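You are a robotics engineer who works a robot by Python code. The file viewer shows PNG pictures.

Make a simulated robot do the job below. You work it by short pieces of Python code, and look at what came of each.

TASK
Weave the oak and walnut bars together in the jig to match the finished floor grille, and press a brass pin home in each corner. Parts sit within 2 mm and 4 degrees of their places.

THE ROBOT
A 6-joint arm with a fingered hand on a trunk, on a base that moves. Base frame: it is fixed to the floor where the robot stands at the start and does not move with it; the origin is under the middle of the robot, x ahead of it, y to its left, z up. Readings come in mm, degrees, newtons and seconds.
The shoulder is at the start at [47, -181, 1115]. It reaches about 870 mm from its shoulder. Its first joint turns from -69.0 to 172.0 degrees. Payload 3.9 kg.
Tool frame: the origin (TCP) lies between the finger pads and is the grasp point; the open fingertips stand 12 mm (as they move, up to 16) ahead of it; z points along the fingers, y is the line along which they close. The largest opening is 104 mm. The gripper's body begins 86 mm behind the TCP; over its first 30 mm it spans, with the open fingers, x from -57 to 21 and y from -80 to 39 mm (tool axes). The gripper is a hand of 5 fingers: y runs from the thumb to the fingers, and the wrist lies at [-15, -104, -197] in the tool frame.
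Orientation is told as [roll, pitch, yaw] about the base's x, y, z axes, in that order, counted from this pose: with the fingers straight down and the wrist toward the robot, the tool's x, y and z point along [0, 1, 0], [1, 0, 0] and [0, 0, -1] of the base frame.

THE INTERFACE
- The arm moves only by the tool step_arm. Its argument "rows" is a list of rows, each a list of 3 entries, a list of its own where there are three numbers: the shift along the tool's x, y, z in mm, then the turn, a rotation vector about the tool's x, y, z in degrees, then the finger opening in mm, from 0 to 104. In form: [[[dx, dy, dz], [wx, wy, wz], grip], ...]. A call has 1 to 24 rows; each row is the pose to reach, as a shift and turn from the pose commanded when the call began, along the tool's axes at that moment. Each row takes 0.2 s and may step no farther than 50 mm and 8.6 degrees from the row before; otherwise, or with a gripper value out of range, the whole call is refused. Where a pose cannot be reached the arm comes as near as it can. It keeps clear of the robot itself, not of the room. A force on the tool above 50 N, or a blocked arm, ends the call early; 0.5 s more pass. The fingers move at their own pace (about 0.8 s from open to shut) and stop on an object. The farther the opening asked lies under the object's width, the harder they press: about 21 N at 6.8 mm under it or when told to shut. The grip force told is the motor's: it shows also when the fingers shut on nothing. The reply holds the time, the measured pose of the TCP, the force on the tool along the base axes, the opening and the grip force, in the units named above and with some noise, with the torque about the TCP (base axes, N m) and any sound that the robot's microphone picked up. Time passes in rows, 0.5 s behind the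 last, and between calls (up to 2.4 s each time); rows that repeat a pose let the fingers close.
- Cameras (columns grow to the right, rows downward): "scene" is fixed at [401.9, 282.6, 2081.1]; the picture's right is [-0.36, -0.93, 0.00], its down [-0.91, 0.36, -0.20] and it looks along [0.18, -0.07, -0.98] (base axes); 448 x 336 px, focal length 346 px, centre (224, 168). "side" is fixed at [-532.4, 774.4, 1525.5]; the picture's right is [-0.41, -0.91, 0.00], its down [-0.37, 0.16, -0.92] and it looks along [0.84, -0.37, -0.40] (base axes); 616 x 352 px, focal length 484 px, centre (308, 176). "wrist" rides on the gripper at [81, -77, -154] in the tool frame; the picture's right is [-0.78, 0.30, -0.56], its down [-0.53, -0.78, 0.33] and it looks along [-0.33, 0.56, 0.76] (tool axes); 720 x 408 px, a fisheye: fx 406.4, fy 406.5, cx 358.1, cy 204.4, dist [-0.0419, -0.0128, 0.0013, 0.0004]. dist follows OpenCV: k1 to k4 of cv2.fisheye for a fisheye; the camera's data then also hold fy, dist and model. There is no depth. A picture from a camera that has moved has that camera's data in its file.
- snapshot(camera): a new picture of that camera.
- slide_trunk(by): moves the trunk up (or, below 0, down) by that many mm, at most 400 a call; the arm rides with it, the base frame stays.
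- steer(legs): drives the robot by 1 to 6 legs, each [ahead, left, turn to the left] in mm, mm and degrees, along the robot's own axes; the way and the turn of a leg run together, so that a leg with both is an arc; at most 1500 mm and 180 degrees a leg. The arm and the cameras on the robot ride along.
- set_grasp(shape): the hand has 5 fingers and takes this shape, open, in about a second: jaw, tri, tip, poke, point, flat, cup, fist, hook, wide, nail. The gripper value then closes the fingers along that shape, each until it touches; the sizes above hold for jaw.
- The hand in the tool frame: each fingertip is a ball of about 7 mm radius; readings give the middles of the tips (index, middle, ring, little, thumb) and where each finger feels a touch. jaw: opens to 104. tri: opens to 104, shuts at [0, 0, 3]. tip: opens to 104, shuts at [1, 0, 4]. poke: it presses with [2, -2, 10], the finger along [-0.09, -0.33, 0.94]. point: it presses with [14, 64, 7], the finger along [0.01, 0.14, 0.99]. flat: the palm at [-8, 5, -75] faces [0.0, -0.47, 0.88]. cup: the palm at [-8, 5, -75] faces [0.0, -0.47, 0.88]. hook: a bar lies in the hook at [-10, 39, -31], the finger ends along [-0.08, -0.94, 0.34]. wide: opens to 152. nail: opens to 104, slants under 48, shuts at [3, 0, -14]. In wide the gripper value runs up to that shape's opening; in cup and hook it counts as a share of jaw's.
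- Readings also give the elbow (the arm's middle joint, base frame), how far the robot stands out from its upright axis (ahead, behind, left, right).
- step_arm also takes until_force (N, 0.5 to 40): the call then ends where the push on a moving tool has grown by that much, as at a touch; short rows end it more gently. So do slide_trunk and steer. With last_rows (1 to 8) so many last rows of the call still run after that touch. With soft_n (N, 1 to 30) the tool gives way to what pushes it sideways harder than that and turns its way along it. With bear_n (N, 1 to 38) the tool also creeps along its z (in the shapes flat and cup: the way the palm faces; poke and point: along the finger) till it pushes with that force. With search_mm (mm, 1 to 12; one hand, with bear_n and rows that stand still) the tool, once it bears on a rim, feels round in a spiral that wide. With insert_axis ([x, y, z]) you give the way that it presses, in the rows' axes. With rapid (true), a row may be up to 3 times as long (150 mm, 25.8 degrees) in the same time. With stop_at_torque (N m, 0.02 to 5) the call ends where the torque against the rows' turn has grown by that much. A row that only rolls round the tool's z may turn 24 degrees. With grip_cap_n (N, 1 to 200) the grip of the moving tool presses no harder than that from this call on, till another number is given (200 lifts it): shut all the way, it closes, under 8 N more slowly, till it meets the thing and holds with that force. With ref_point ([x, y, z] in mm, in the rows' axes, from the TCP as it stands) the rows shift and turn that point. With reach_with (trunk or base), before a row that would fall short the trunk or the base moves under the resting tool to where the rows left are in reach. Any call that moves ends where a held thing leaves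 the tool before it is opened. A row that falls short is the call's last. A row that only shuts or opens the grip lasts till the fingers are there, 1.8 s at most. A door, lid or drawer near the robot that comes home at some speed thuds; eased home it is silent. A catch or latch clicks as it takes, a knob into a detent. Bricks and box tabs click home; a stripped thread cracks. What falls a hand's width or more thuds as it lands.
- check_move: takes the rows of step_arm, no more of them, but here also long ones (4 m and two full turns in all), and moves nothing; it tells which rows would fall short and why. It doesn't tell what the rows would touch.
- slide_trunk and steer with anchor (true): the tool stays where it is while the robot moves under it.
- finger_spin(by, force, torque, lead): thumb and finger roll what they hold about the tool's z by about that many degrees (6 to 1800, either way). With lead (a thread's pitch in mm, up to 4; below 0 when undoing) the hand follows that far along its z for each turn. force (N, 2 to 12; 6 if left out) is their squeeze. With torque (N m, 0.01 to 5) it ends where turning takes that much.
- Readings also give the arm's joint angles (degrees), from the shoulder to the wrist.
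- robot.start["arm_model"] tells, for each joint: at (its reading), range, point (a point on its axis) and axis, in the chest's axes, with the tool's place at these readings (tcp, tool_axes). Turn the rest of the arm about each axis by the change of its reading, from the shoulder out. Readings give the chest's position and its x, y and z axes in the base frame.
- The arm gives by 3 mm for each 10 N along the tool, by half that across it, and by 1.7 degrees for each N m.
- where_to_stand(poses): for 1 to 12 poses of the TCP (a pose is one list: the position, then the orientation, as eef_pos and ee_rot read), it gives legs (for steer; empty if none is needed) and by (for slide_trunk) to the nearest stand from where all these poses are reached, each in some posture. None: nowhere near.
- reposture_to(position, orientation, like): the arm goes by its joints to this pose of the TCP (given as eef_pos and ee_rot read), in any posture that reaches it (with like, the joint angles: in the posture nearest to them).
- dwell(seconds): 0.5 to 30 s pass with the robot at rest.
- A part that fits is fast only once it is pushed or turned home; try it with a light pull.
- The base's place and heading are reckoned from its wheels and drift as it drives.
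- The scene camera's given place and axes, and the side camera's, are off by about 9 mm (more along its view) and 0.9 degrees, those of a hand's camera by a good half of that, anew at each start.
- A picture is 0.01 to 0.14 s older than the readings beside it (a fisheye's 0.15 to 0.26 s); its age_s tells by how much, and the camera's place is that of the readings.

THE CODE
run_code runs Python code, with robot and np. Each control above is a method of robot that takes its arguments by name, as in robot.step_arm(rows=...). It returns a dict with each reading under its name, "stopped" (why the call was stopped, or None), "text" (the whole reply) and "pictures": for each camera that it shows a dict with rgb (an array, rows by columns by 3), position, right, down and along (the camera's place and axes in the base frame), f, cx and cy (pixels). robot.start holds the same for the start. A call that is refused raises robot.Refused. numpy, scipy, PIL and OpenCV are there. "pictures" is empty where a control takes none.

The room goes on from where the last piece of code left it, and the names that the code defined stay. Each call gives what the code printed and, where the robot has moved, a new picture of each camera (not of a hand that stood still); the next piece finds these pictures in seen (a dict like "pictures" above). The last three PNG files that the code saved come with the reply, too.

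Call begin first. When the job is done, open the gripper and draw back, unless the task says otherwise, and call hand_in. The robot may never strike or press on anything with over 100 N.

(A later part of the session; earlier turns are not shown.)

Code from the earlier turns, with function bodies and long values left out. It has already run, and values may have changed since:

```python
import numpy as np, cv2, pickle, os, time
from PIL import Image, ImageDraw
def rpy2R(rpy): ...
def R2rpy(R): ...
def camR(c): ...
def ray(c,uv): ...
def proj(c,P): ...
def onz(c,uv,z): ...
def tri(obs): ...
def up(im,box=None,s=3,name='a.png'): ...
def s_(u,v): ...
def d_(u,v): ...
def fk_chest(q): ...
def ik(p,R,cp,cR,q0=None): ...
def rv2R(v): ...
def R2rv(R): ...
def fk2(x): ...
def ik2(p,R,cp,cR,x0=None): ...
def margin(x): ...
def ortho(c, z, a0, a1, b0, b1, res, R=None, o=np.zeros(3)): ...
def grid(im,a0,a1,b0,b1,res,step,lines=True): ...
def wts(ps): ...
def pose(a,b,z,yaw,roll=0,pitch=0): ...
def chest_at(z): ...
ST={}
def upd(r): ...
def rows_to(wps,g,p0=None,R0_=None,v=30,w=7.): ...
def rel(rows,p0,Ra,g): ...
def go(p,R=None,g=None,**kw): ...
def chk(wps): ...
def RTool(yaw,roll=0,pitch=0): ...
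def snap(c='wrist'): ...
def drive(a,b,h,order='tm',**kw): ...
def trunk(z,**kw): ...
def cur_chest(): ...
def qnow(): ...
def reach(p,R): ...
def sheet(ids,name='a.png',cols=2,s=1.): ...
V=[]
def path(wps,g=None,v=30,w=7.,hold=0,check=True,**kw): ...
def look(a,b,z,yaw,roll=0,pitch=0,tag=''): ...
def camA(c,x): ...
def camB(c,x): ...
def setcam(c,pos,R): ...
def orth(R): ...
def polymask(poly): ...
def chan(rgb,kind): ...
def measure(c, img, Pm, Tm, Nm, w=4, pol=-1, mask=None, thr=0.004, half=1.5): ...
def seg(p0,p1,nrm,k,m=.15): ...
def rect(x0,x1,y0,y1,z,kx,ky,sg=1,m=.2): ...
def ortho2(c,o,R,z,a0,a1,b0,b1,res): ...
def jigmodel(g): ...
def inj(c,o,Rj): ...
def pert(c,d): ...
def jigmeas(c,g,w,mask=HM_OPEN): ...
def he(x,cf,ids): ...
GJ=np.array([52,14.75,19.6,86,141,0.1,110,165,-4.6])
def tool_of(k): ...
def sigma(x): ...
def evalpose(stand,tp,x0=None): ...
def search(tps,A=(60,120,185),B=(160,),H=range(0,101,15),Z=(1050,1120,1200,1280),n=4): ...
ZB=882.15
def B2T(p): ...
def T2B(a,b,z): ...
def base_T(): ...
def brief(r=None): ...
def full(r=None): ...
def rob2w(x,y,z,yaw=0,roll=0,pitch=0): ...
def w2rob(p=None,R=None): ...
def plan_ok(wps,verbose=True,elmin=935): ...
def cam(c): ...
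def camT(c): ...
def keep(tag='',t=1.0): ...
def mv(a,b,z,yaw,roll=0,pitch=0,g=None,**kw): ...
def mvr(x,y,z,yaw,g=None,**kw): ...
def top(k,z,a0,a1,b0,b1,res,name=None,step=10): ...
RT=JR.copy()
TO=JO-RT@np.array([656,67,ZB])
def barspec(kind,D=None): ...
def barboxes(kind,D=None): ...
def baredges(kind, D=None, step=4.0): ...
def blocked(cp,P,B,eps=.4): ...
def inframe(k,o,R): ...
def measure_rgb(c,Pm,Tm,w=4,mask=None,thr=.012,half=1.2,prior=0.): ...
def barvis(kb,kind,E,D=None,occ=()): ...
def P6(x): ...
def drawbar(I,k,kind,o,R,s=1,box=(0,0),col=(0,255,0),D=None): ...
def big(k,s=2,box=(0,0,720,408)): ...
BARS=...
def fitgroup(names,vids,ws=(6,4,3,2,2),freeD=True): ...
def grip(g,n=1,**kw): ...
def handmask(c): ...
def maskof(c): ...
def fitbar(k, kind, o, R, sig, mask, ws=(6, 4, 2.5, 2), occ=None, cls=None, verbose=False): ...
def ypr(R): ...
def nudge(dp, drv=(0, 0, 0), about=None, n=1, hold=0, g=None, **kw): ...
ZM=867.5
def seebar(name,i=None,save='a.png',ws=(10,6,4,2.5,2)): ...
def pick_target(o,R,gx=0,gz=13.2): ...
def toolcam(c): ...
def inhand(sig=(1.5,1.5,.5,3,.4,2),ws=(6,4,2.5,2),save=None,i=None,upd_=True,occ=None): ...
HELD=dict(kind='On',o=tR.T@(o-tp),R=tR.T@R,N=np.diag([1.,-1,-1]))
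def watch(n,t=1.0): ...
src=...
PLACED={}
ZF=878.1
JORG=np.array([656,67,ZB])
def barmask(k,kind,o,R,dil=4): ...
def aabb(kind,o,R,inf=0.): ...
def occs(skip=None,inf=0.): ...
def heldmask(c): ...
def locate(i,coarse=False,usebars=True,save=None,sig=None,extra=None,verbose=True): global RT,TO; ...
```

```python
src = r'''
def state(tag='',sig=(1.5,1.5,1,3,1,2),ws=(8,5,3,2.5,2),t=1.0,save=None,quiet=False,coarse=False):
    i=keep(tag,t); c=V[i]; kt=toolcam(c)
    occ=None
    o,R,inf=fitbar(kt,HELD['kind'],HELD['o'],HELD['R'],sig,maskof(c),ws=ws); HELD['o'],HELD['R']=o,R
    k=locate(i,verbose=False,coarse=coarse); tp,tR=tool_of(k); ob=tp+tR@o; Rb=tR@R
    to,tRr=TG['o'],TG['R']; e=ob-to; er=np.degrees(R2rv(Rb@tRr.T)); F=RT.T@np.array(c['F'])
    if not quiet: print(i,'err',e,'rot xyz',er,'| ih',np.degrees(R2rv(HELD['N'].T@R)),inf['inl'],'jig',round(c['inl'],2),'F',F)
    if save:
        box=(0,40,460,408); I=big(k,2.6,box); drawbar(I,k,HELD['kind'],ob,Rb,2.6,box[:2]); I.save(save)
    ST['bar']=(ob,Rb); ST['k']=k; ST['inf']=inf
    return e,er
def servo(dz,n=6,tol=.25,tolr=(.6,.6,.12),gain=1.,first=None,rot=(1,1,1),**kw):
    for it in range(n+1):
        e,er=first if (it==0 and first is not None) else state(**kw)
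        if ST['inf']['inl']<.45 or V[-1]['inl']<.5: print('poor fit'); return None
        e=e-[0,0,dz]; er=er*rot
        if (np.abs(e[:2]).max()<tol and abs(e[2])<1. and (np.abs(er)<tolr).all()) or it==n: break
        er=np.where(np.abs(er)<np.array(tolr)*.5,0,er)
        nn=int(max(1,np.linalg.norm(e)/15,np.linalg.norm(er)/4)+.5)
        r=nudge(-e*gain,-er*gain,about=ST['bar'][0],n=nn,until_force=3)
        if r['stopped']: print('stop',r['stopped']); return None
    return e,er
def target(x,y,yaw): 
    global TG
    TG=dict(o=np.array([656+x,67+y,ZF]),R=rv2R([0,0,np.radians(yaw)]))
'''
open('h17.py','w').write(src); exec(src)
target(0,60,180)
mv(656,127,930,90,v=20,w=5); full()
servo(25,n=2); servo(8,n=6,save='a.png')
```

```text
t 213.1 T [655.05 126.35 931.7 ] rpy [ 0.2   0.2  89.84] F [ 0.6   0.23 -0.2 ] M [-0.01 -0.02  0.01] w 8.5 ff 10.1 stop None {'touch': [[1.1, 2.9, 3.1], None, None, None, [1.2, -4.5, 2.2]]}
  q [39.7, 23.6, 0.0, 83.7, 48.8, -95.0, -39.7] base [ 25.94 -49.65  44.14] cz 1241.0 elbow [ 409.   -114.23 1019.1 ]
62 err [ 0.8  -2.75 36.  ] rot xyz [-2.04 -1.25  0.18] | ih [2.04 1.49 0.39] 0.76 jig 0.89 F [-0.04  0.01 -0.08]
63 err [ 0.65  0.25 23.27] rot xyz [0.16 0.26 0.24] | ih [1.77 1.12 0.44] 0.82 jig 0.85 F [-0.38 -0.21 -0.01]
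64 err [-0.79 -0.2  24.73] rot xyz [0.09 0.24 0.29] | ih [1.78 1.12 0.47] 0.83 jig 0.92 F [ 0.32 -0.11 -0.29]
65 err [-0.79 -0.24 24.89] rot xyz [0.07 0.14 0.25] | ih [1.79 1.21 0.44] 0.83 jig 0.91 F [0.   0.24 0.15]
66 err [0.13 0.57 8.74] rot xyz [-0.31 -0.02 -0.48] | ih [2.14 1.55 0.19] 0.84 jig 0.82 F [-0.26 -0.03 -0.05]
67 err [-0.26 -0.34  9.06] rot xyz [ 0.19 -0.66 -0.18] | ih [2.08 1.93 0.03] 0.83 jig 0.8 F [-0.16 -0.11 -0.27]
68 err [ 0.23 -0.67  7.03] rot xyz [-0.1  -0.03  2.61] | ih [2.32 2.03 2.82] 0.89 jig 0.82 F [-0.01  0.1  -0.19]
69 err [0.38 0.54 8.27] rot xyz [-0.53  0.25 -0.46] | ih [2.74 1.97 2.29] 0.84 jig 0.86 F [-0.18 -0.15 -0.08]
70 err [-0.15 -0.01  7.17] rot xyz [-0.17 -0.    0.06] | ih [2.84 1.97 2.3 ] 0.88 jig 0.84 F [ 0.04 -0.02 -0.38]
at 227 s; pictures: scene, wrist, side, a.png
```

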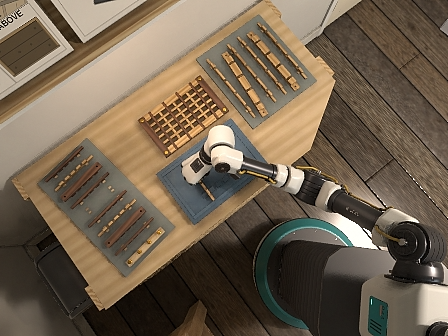

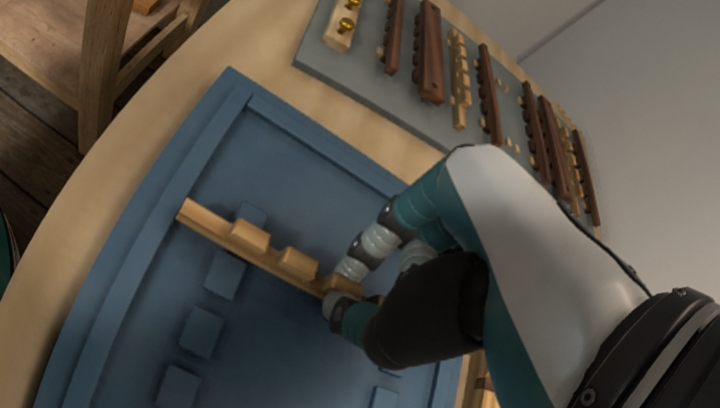

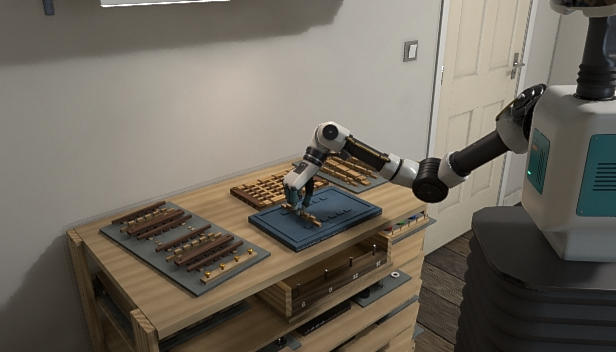

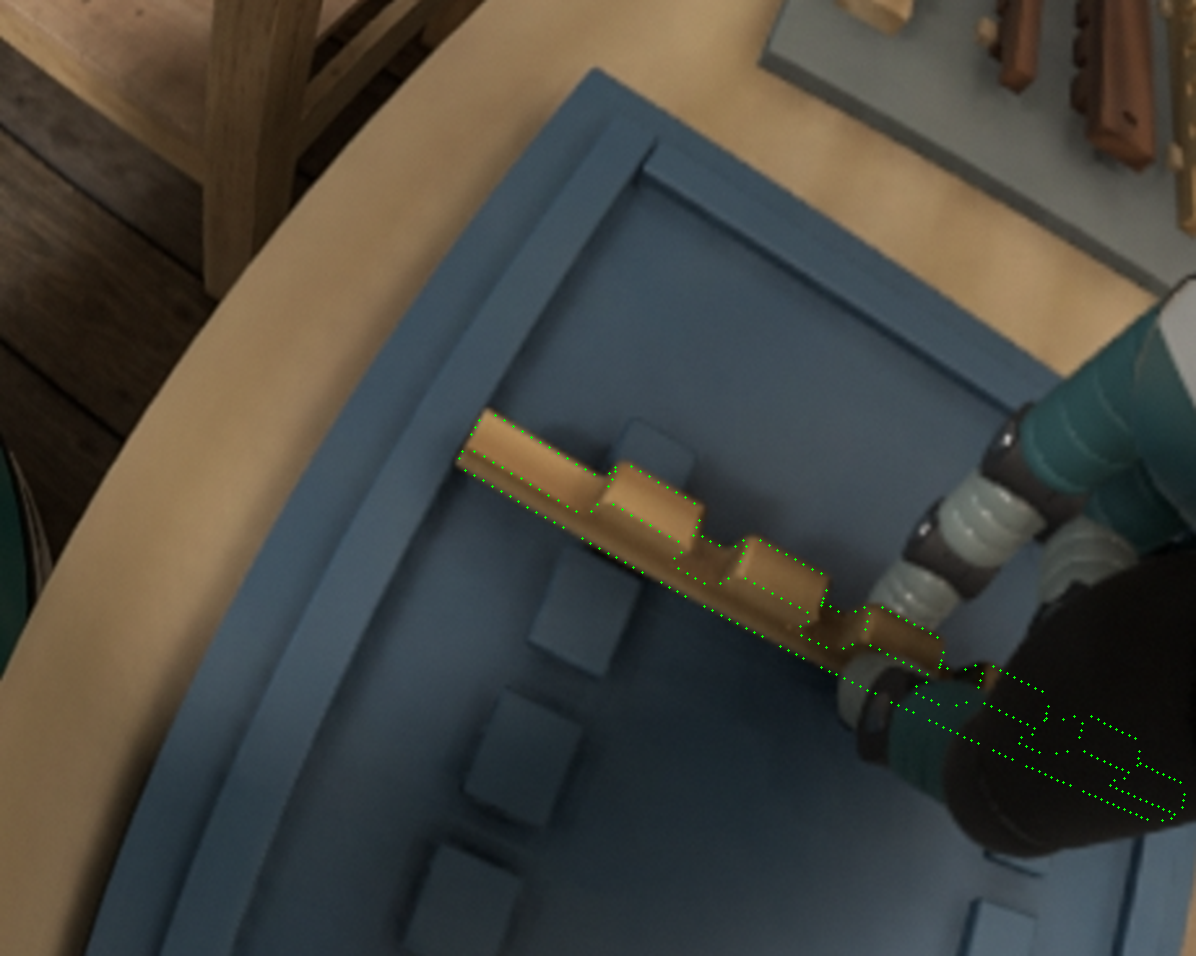

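```python
e,er=state()
for j in range(5):
    d=np.array([-e[0]*.7,-e[1]*.7,-2.2]); 
    r=nudge(d,until_force=2); 
    if r['stopped']: print(r['stopped'])
    e,er=state(save='a.png')
    if (RT.T@V[-1]['F'])[2]>1.2: break
```

```text
71 err [-0.76 -0.2   7.48] rot xyz [-0.3   0.36 -2.77] | ih [ 2.98  1.68 -0.53] 0.87 jig 0.79 F [ 0.24  0.17 -0.03]
72 err [ 0.36 -0.58  4.86] rot xyz [-0.44 -0.79 -2.33] | ih [ 3.04  2.78 -0.06] 0.87 jig 0.81 F [0.05 0.1  0.17]
73 err [ 0.22 -0.1   3.85] rot xyz [ 0.1  -0.27 -1.71] | ih [2.52 2.31 0.53] 0.85 jig 0.82 F [ 0.06 -0.06  0.11]
74 err [ 0.29 -0.33  2.15] rot xyz [ 0.25 -1.01 -1.38] | ih [2.31 2.98 0.89] 0.88 jig 0.85 F [ 0.15 -0.08 -0.15]
stopped in row 1: the force on the tool changed by as much as was asked; the commanded pose now lies on the row's line, as far along as the tool got
75 err [0.09 0.22 0.83] rot xyz [ 0.73 -1.81 -0.98] | ih [1.9  3.71 1.33] 0.86 jig 0.85 F [0.26 0.29 0.36]
stopped in row 1: the force on the tool changed by as much as was asked; the commanded pose now lies on the row's line, as far along as the tool got
76 err [0.15 0.03 0.97] rot xyz [ 0.58 -1.91 -1.13] | ih [2.06 3.81 1.17] 0.84 jig 0.82 F [-0.05  0.25  0.63]
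at 237 s; pictures: scene, wrist, side, a.png
```

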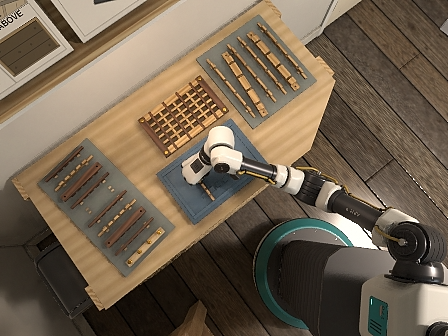

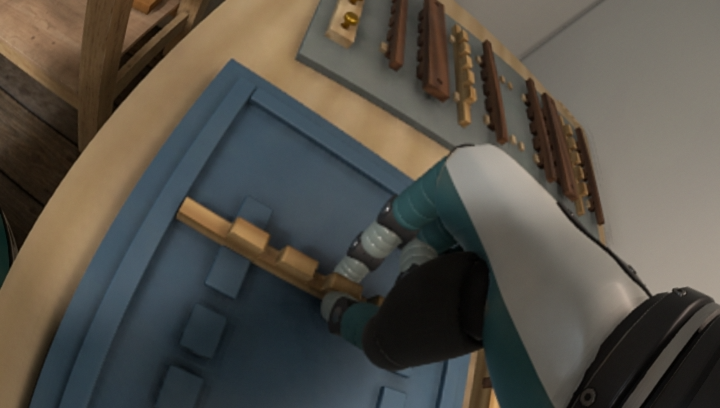

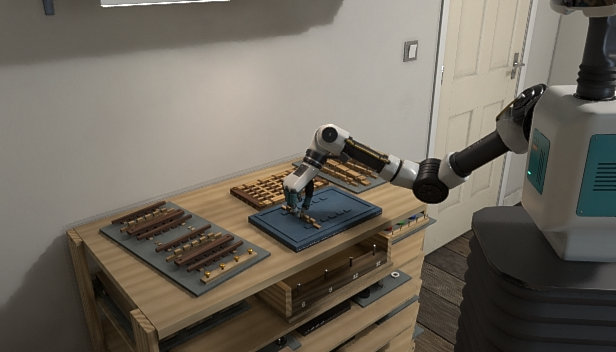

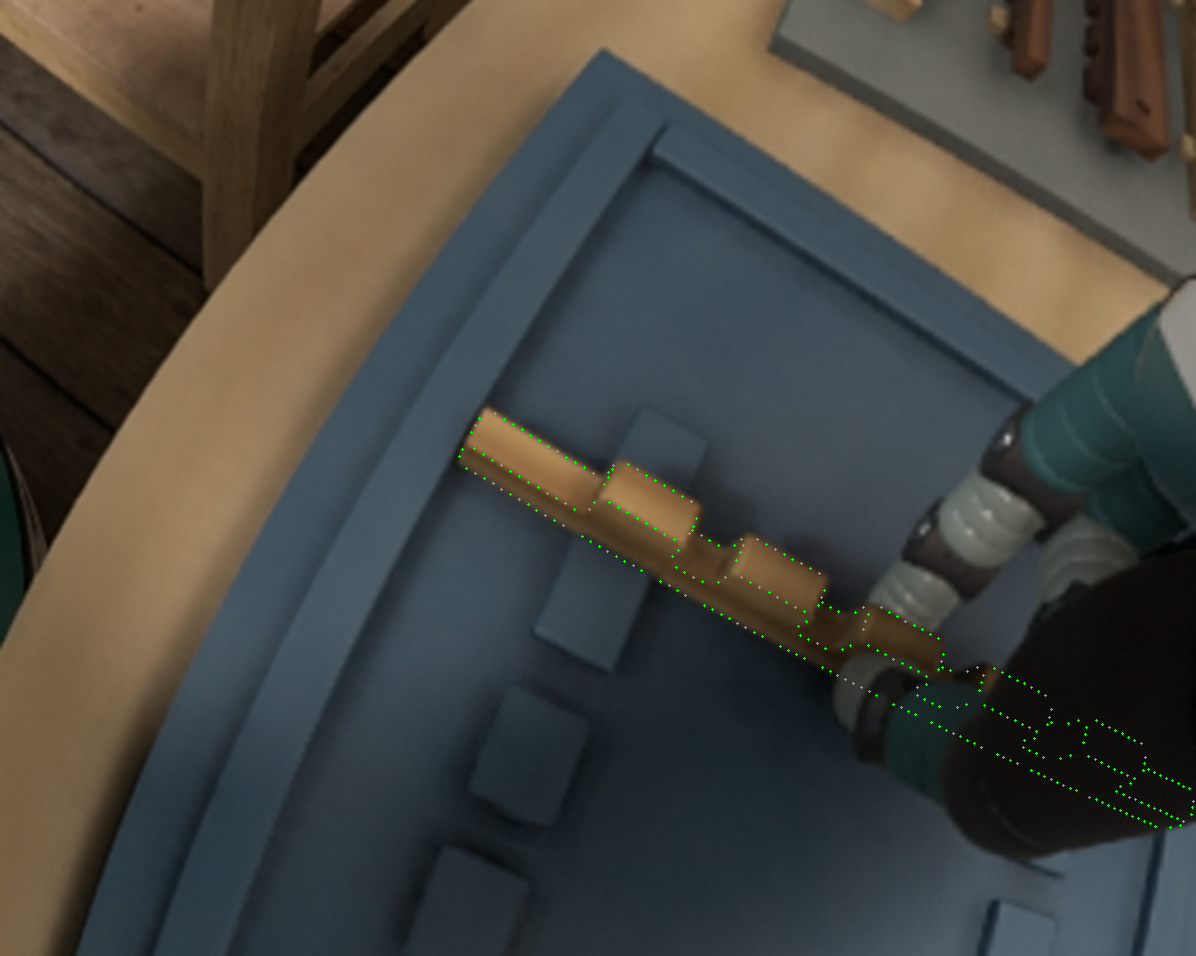

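```python
r=nudge([0,0,5]); 
servo(6,n=5,save='a.png')
```

```text
77 err [ 0.12 -0.31  5.19] rot xyz [ 0.37 -1.12 -1.84] | ih [2.23 3.06 0.46] 0.87 jig 0.82 F [-0.32  0.33 -0.15]
78 err [-0.2   0.25  6.13] rot xyz [-0.21 -0.2  -1.72] | ih [ 2.93  3.19 -1.22] 0.86 jig 0.77 F [ 0.05  0.   -0.34]
79 err [0.36 0.6  5.73] rot xyz [-0.79  0.   -1.87] | ih [ 3.43  3.14 -2.88] 0.83 jig 0.8 F [-0.22 -0.16 -0.52]
80 err [-0.91 -0.28  5.98] rot xyz [ 0.03  0.58 -0.54] | ih [ 3.2   2.79 -3.55] 0.86 jig 0.76 F [-0.37 -0.02 -0.11]
81 err [ 0.19 -0.53  7.37] rot xyz [-0.19  0.64 -0.91] | ih [ 3.3   1.97 -4.66] 0.81 jig 0.72 F [ 0.   -0.19 -0.24]
82 err [-0.27  0.08  5.94] rot xyz [-0.2  -0.26 -1.11] | ih [ 3.37  2.29 -5.8 ] 0.83 jig 0.8 F [ 0.1  -0.47  0.02]
at 247 s; pictures: scene, wrist, side, a.png
```

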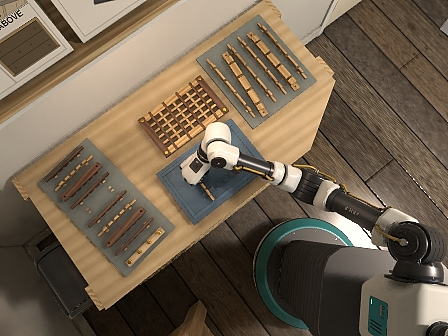

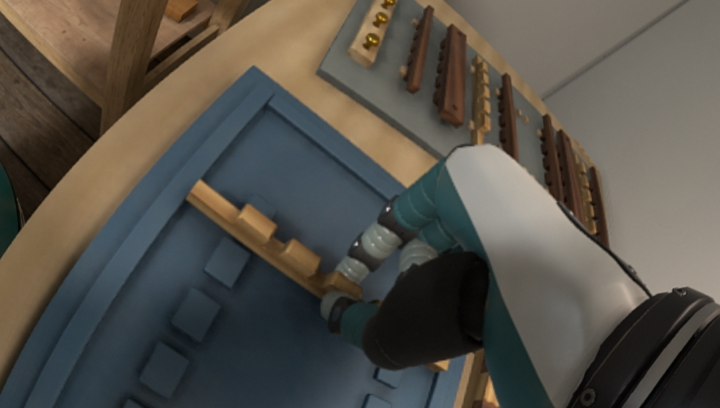

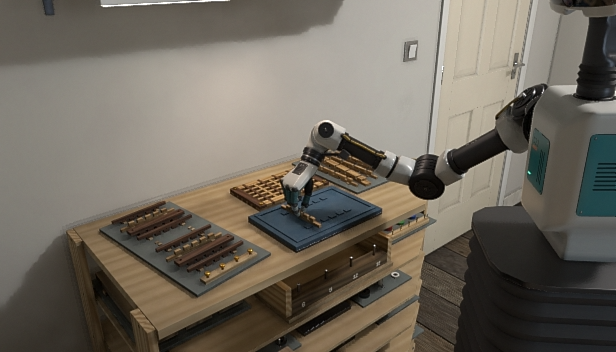

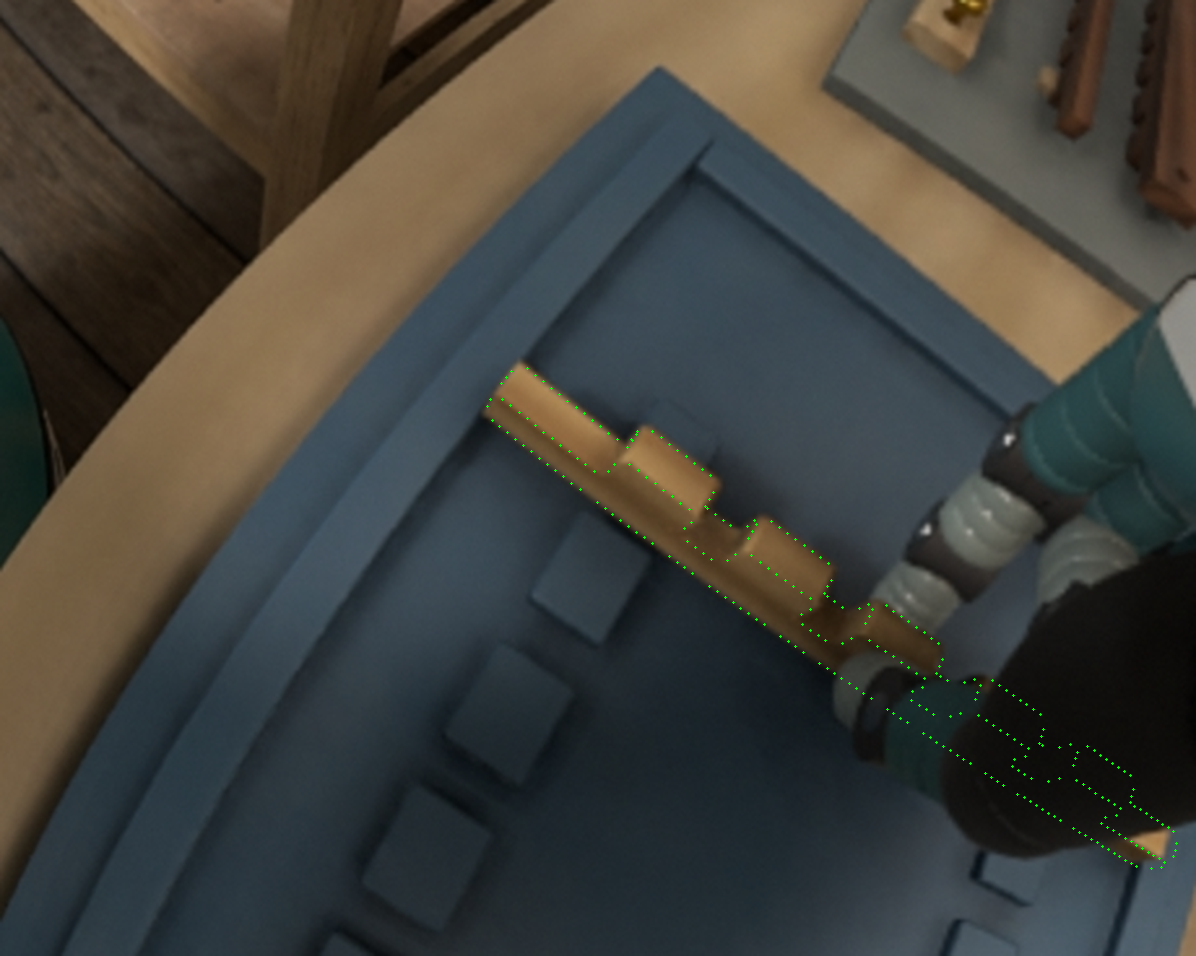

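```python
for i in range(66,83):
    c=V[i]; k=dict(c['kT']); tp,tR=tool_of(k); print(i,c['tips'][0],c['tips'][4],c['w'],tp,R2rpy(tR))
print(HELD['o']+HELD['R']@[0,0,13])
r=nudge([0,0,8]); state(); state(); print(HELD['o']+HELD['R']@[0,0,13],V[-1]['tips'][0],V[-1]['tips'][4])
```

```text
66 [1.6, 7.5, 3.1] [1.3, -10.3, 1.9] 8.5 [656.8  127.59 903.59] [ 1.54 -1.82 89.3 ]
67 [1.6, 7.5, 3.1] [1.3, -10.3, 1.9] 8.5 [656.29 126.7  903.59] [ 1.27 -2.28 89.78]
68 [1.6, 7.5, 3.1] [0.1, -10.3, 1.9] 8.4 [656.51 126.22 901.79] [ 2.05 -2.18 89.75]
69 [2.6, 8.2, 3.1] [0.1, -10.3, 1.9] 8.2 [656.99 127.28 903.03] [ 2.25 -2.16 87.2 ]
70 [2.6, 8.2, 3.1] [0.5, -9.8, 1.8] 8.2 [656.36 126.53 902.1 ] [ 2.02 -2.63 87.71]
71 [2.6, 8.2, 3.1] [0.5, -9.8, 1.8] 8.2 [656.41 126.34 902.25] [ 2.03 -2.67 87.69]
72 [2.6, 8.2, 3.1] [0.5, -9.8, 1.8] 8.3 [657.21 125.74 900.17] [ 1.98 -2.61 87.7 ]
73 [2.6, 8.2, 3.1] [0.5, -9.8, 1.8] 8.3 [657.06 126.89 898.18] [ 2.06 -2.62 87.72]
74 [2.6, 8.2, 3.1] [0.5, -9.8, 1.8] 8.4 [657.05 126.72 896.35] [ 2.   -2.56 87.71]
75 [2.0, 6.8, 2.8] [0.5, -9.8, 1.8] 8.6 [656.62 127.26 895.  ] [ 1.95 -2.64 87.7 ]
76 [2.0, 6.8, 2.8] [0.5, -9.8, 1.8] 8.7 [656.66 127.08 894.92] [ 1.95 -2.66 87.7 ]
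77 [1.2, 8.3, 2.8] [0.5, -9.8, 1.8] 8.3 [656.73 126.87 899.08] [ 1.96 -2.61 87.69]
78 [1.2, 8.3, 2.8] [0.5, -9.8, 1.8] 8.3 [656.75 127.46 899.95] [ 2.97 -2.75 89.43]
79 [1.2, 8.3, 2.8] [0.5, -9.8, 1.8] 8.3 [657.53 127.84 899.64] [ 3.09 -2.71 90.92]
80 [1.2, 8.3, 2.8] [0.5, -9.8, 1.8] 8.1 [656.28 126.9  900.12] [ 3.28 -3.34 92.91]
81 [1.2, 8.3, 2.8] [0.5, -9.8, 1.8] 8.1 [657.32 126.94 901.1 ] [ 2.49 -3.23 93.67]
82 [1.2, 8.3, 2.8] [0.5, -9.8, 1.8] 8.1 [656.67 127.49 899.74] [ 1.88 -3.26 94.64]
[ 0.93 -0.44  2.71]
83 err [ 0.73 -1.6  14.19] rot xyz [-13.62  -0.12  -0.26] | ih [16.78  1.55 -5.22] 0.41 jig 0.77 F [-0.29 -0.16 -0.2 ]
84 err [ 0.7  -1.93 14.34] rot xyz [-21.17  -0.49  -0.08] | ih [24.35  1.58 -5.14] 0.37 jig 0.8 F [ 0.2  -0.23 -0.34]
[0.34 1.72 2.94] [1.2, 8.3, 2.8] [0.5, -9.8, 1.8]
at 250 s; pictures: scene, wrist, side
```

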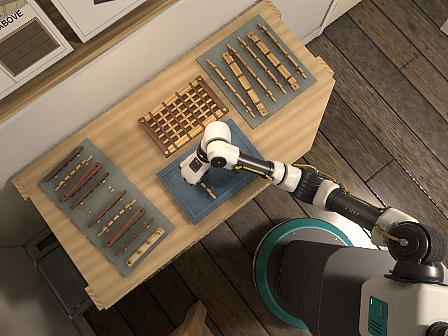

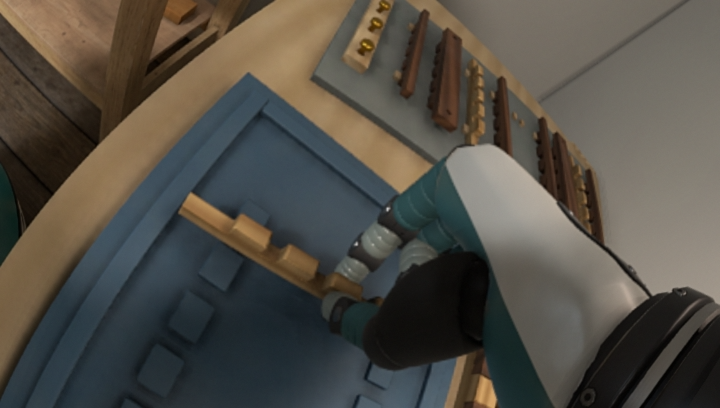

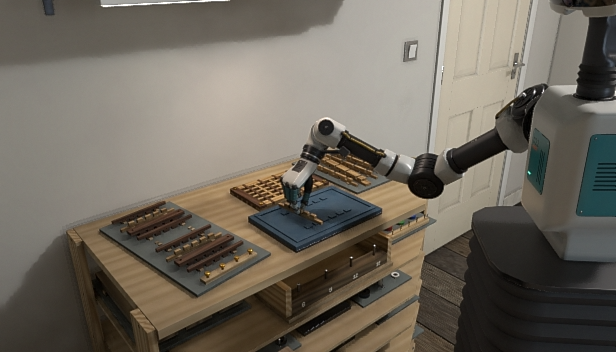

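```python
for i in (37,38,39,40):
    k=camT(V[i]); x=BARS['S5'][1]; o,R=P6([x[0],x[1],ZM,x[3],0,0])
    o,R,inf=fitbar(k,'On',o,R,[10,10,1.,.05,.05,2],maskof(V[i]))
    for sig in ([5,5,5,10,5,5],[5,5,.05,10,.05,5]):
        o2,R2,inf=fitbar(k,'On',o,R,sig,maskof(V[i]),ws=(3,2,2)); print(i,inf['d'],inf['sd'],inf['inl'])
# view 76 with the bar taken to lie flat on the jig floor
c=V[76]; k=dict(c['kT'],rgb=c['rgb'])
for z in (-1,0,1):
    o2,R2,inf=fitbar(k,'On',TG['o']+[0,0,z],TG['R'],[3,3,.02,3,.02,3],maskof(c),ws=(4,3,2,2)); print(z,o2-TG['o'],ypr(R2),inf['med'],inf['inl'])
up(V[76]['rgb'],(150,170,370,330),6,'a.png')
```

```text
37 [ 0.2   0.24  0.67 -0.43 -0.29  0.13] [0.15 0.25 0.65 0.37 0.72 0.27] 0.8
37 [ 0.   -0.02  0.   -0.35 -0.    0.04] [0.09 0.08 0.05 0.37 0.05 0.09] 0.81
38 [ 0.13  0.1   0.28 -0.12  0.85 -0.35] [0.12 0.17 0.38 0.32 0.51 0.22] 0.78
38 [ 0.    0.01  0.   -0.17  0.    0.  ] [0.08 0.06 0.05 0.31 0.05 0.07] 0.79
39 [ 0.05  0.06  0.16 -0.08  0.45 -0.19] [0.12 0.16 0.36 0.3  0.5  0.22] 0.8
39 [ 0.   0.   0.  -0.1  0.   0. ] [0.08 0.06 0.05 0.3  0.05 0.07] 0.81
40 [ 0.07  0.08  0.22  0.04  0.88 -0.38] [0.12 0.16 0.36 0.31 0.47 0.21] 0.83
40 [ 0.02 -0.   -0.   -0.    0.   -0.  ] [0.08 0.06 0.05 0.3  0.05 0.07] 0.79
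-1 [-0.08  0.86 -1.  ] [179.67  -0.49  -0.  ] 0.15 0.86
0 [-0.15  0.49  0.  ] [179.74  -0.64  -0.  ] 0.16 0.8
1 [-0.7   0.04  1.  ] [179.74  -0.84  -0.  ] 0.13 0.79
at 250 s; pictures: a.png
```

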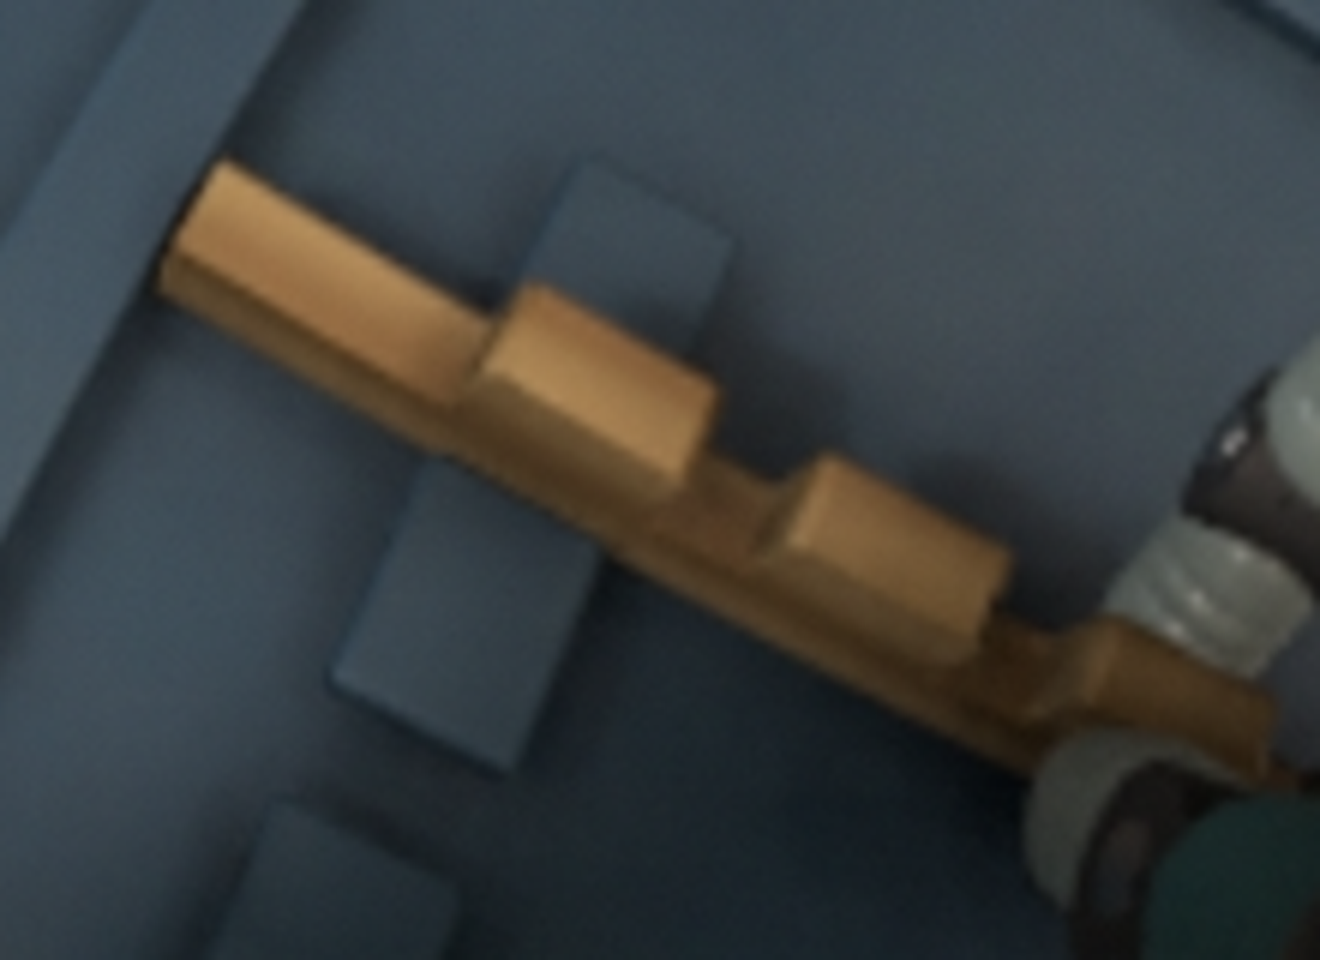

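```python
src = r'''
JB=np.array([[656+s*52-7.5,67+(2.5-k)*30-10,ZF-1,656+s*52+7.5,67+(2.5-k)*30+10,ZB] for s in(-1,1) for k in range(6)]+[[656-96,67-151,ZF-1,656-86,67+151,ZB],[656+86,67-151,ZF-1,656+96,67+151,ZB],[656-96,67-151,ZF-1,656+96,67-141,ZB],[656-96,67+141,ZF-1,656+96,67+151,ZB]])
def gradimg(rgb):
    f=cv2.GaussianBlur(rgb.astype(np.float32)/255,(0,0),1.0); return cv2.Sobel(f,cv2.CV_32F,1,0)/8,cv2.Sobel(f,cv2.CV_32F,0,1)/8
def edgescore(k,GI,P,T,mask):
    u=proj(k,P); t=proj(k,P+T*.5)-u; t/=np.linalg.norm(t,axis=1)[:,None]+1e-9
    ui=np.round(u).astype(int); ok=(ui[:,0]>1)&(ui[:,0]<718)&(ui[:,1]>1)&(ui[:,1]<406); ui=np.clip(ui,0,[719,407]); ok&=~mask[ui[:,1],ui[:,0]]
    g=-GI[0][ui[:,1],ui[:,0]]*t[:,1:2]+GI[1][ui[:,1],ui[:,0]]*t[:,0:1]
    return (np.sqrt(np.minimum(np.linalg.norm(g,axis=1),.05))*ok).sum()/max(ok.sum(),.6*len(ok))
def fitbar(k,kind,o,R,sig,mask,ws=(6,4,2.5,2),occ=None,cls=None,verbose=False,d0=None,gx=0.,grid_=None,toT=None):
    E=baredges(kind,step=3.); d=np.zeros(6) if d0 is None else np.array(d0,float); sig=np.array(sig,float); c0=np.array([gx,0,13.])
    def pose(d):
        Rn=R@rv2R(np.radians(d[3:6])); return o+R@(c0+d[:3])-Rn@c0,Rn
    def visible(d):
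        on,Rn=pose(d); kb=inframe(k,on,Rn); vis,fa,fb=barvis(kb,kind,E)
        vis&=((np.abs(fa)>.15)&(np.abs(fb)>.15))|((fa<0)&(fb>.3))
        if cls is not None: vis&=np.isin(E[:,12],cls)
        if occ is not None and len(occ):
            Pw=E[:,:3]@Rn.T+on; cp=k['position']
            if toT is not None: Pw=Pw@toT[1].T+toT[0]; cp=toT[1]@cp+toT[0]
            vis&=~blocked(cp,Pw,occ,eps=0)
        return kb,vis
    if grid_ is not None:
        GI=gradimg(k['rgb']); kb,vis=visible(d); Ev=E[vis]; best=(-1,d)
        for dd in grid_:
            on,Rn=pose(d+dd); s=edgescore(k,GI,Ev[:,:3]@Rn.T+on,Ev[:,3:6]@Rn.T,mask)
            if s>best[0]: best=(s,d+dd)
        d=best[1]
    for w in ws:
        kb,vis=visible(d)
        uv,nn,st,ok=measure_rgb(kb,E[:,:3],E[:,3:6],w=w,mask=mask); ok&=vis
        Pk=E[ok,:3]; uv=uv[ok]; nn=nn[ok]; fs=max(.35,w/5); wt=np.ones(len(Pk))
        def r_(d): on,Rn=pose(d); return ((proj(k,Pk@Rn.T+on)-uv)*nn).sum(1)
        for it in range(6):
            r=r_(d); J=np.stack([(r_(d+np.eye(6)[j]*1e-2)-r)/1e-2 for j in range(6)],1)
            wt=1/(1+(r/fs)**2)/0.6**2 if it>0 else 1/(1+(r/w)**2)/0.6**2
            Hs=J.T@(J*wt[:,None])+np.diag(1/sig**2); d=d-np.linalg.solve(Hs,J.T@(wt*r)+d/sig**2)
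    r=r_(d); on,Rn=pose(d); info=dict(d=d,n=len(r),med=round(float(np.median(np.abs(r))),2),inl=round(float(np.mean(np.abs(r)<.6)),2),sd=np.sqrt(np.diag(np.linalg.inv(Hs))))
    if verbose: print(info)
    return on,Rn,info
GR_IH=[np.array([0,y,0,0,0,a]) for y in(-1.6,-.8,0,.8,1.6) for a in np.arange(-9,9.1,.5)]
IHSIG=(1.5,1.5,.12,2.5,.08,5)
def fit_ih(c,toT=None,sig=None):
    occ=None
    if toT is not None: occ=np.concatenate([JB+[-.6,-.6,0,.6,.6,.6],occs(inf=.5)])
    o,R,inf=fitbar(toolcam(c),HELD['kind'],*HELD['a'],IHSIG if sig is None else sig,maskof(c),ws=(3,2.5,2,2),gx=HELD.get('gx',0),grid_=GR_IH,occ=occ,toT=toT)
    HELD['o'],HELD['R']=o,R; return o,R,inf
def state(tag='',t=1.0,save=None,quiet=False,coarse=False,sig=None):
    i=keep(tag,t); c=V[i]
    o,R,inf=fit_ih(c,tool_of(camT(c)),sig)
    k=locate(i,verbose=False,coarse=coarse); tp,tR=tool_of(k); ob=tp+tR@o; Rb=tR@R
    to,tRr=TG['o'],TG['R']; e=ob-to; er=np.degrees(R2rv(Rb@tRr.T)); F=RT.T@np.array(c['F'])
    if not quiet: print(i,'err',e,'rot',er,'| ih',inf['d'][[0,1,3,5]],inf['inl'],'jig',round(c['inl'],2),'F',F)
    if save:
        box=(0,40,480,408); I=big(k,2.5,box); drawbar(I,k,HELD['kind'],ob,Rb,2.5,box[:2]); I.save(save)
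    ST['bar']=(ob,Rb); ST['k']=k; ST['inf']=inf; ST['Fm']=F
    return e,er
'''
open('h18.py','w').write(src); exec(src)
c=V[76]; k=dict(c['kT'],rgb=c['rgb']); tp,tR=tool_of(k)
o2,R2,inf=fitbar(k,'On',TG['o'],TG['R'],[3,3,.02,3,.02,3],maskof(c),ws=(4,3,2,2),occ=JB+[-.6,-.6,0,.6,.6,.6]); print(o2-TG['o'],ypr(R2),inf['inl'])
HELD['a']=(tR.T@(o2-tp),tR.T@R2); print(HELD['a'][0]+HELD['a'][1]@[0,0,13],np.degrees(R2rv(HELD['N'].T@HELD['a'][1])))
servo(9,n=5,save='a.png')
```

```text
[-0.15  0.47  0.  ] [179.74  -0.58  -0.  ] 0.84
[0.7  0.05 3.86] [2.11 1.89 2.  ]
85 err [ 0.52  1.36 12.42] rot [ 0.74 -0.04  4.71] | ih [-0.15  0.01  0.43 -2.  ] 0.82 jig 0.81 F [-0.2  -0.13  0.05]
86 err [-0.07 -0.47  8.86] rot [-0.31  0.06 -0.19] | ih [-0.24  0.04  0.57 -1.93] 0.85 jig 0.81 F [ 0.4  -0.13 -0.25]
87 err [ 0.15 -0.07  8.82] rot [-0.15  0.06  0.16] | ih [-0.19  0.    0.61 -1.9 ] 0.85 jig 0.82 F [-0.3   0.06  0.11]
88 err [ 0.2  -0.12  8.87] rot [-0.03  0.06  0.13] | ih [-0.2   0.05  0.49 -1.93] 0.83 jig 0.82 F [-0.13  0.13  0.07]
89 err [ 0.22 -0.13  8.88] rot [-0.11  0.05  0.11] | ih [-0.22  0.05  0.56 -1.94] 0.84 jig 0.82 F [-0.05  0.06 -0.11]
at 257 s; pictures: scene, wrist, side, a.png
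```

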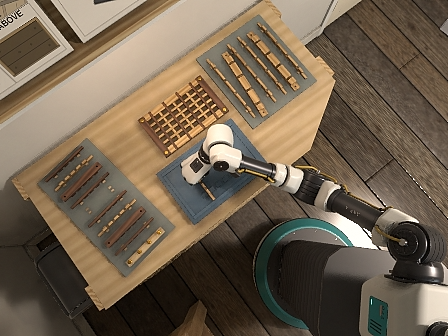

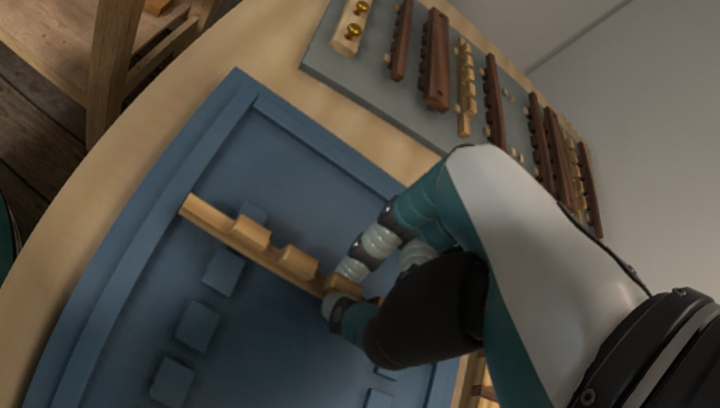

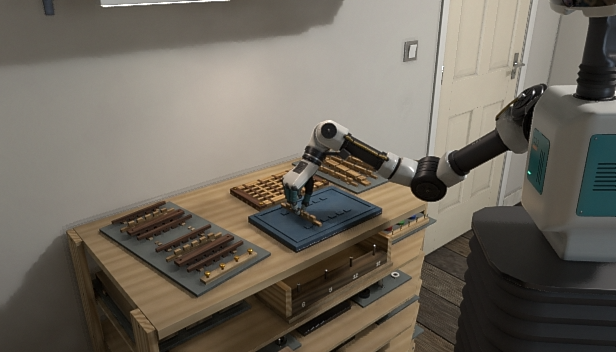

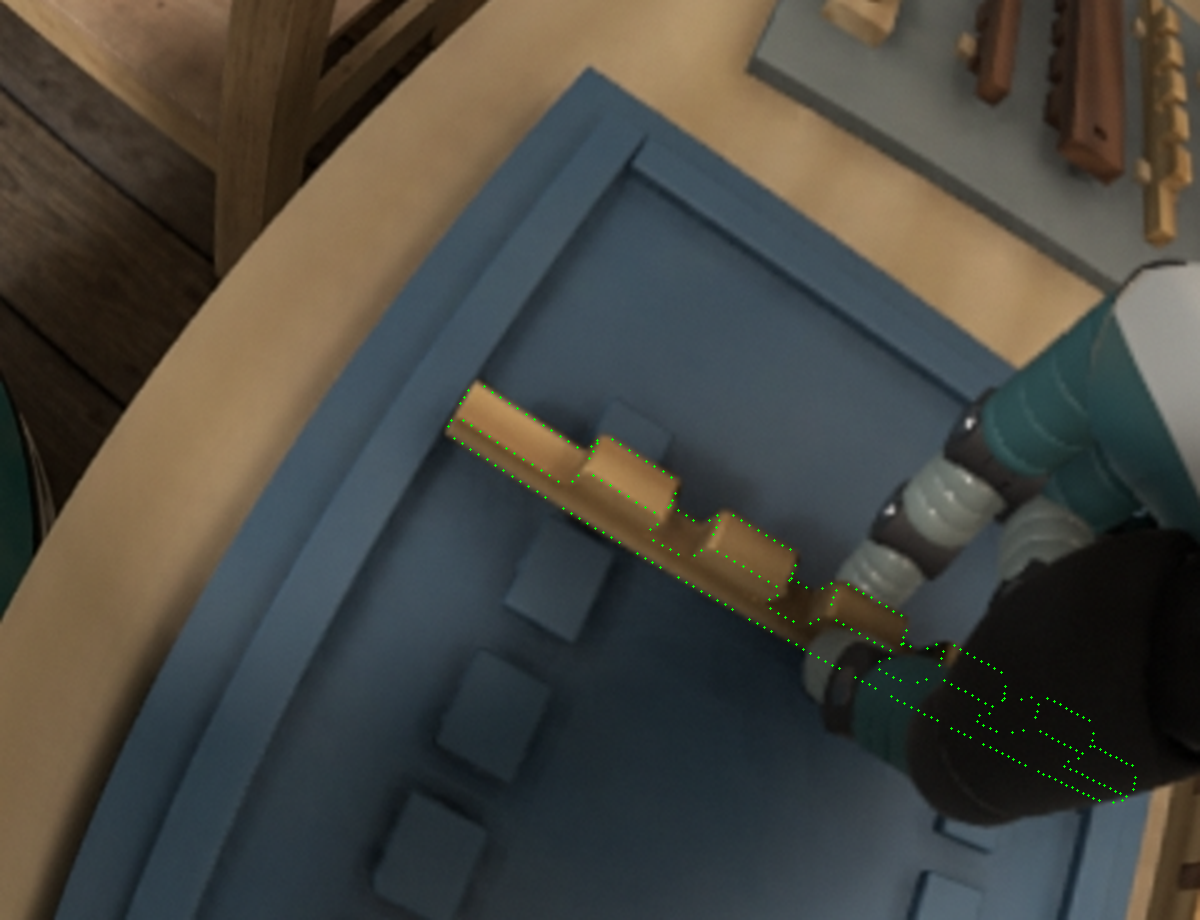

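```python
src = r'''
def descend(zend=-1.,step=2.5,n=14,fmax=1.2,gain=.6,yawgain=.7,first=None,save='a.png',uf=2.5):
    e,er=state() if first is None else first
    for j in range(n):
        if ST['Fm'][2]>fmax or e[2]<zend: break
        if ST['inf']['inl']<.45 or V[-1]['inl']<.5: print('poor fit'); break
        d=np.array([-e[0]*gain,-e[1]*gain,-min(step,max(.8,e[2]+.6))]); yw=-er[2]*yawgain if abs(er[2])>.12 else 0
        r=nudge(d,[0,0,np.clip(yw,-1,1)],about=ST['bar'][0],until_force=uf)
        if r['stopped']: print('  force stop')
        e,er=state(save=save)
    return e,er
'''
open('h19.py','w').write(src); exec(src)
descend()
```

```text
90 err [ 0.14 -0.12  8.9 ] rot [-0.1   0.06  0.15] | ih [-0.14  0.03  0.56 -1.91] 0.86 jig 0.8 F [-0.14  0.12  0.09]
91 err [0.71 0.42 6.92] rot [-0.01  0.04 -0.4 ] | ih [-0.19  0.08  0.54 -1.95] 0.85 jig 0.81 F [ 0.11 -0.16 -0.34]
92 err [-0.46 -0.02  4.72] rot [-0.08  0.17  0.01] | ih [-0.22  0.04  0.58 -2.02] 0.85 jig 0.82 F [ 0.14 -0.19 -0.03]
93 err [-0.48 -0.01  1.69] rot [-0.1   0.1  -0.09] | ih [-0.24 -0.03  0.57 -2.09] 0.86 jig 0.83 F [-0.02 -0.17  0.07]
94 err [-0.52 -0.1   0.05] rot [0.47 0.13 0.12] | ih [-0.1  -0.03  0.02 -1.88] 0.81 jig 0.78 F [ 0.13 -0.11  0.52]
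95 err [-0.14  0.36 -0.2 ] rot [0.52 0.15 0.22] | ih [-0.03 -0.15 -0.03 -1.8 ] 0.81 jig 0.8 F [-0.32 -0.25  2.29]
at 266 s; pictures: scene, wrist, side, a.png
```

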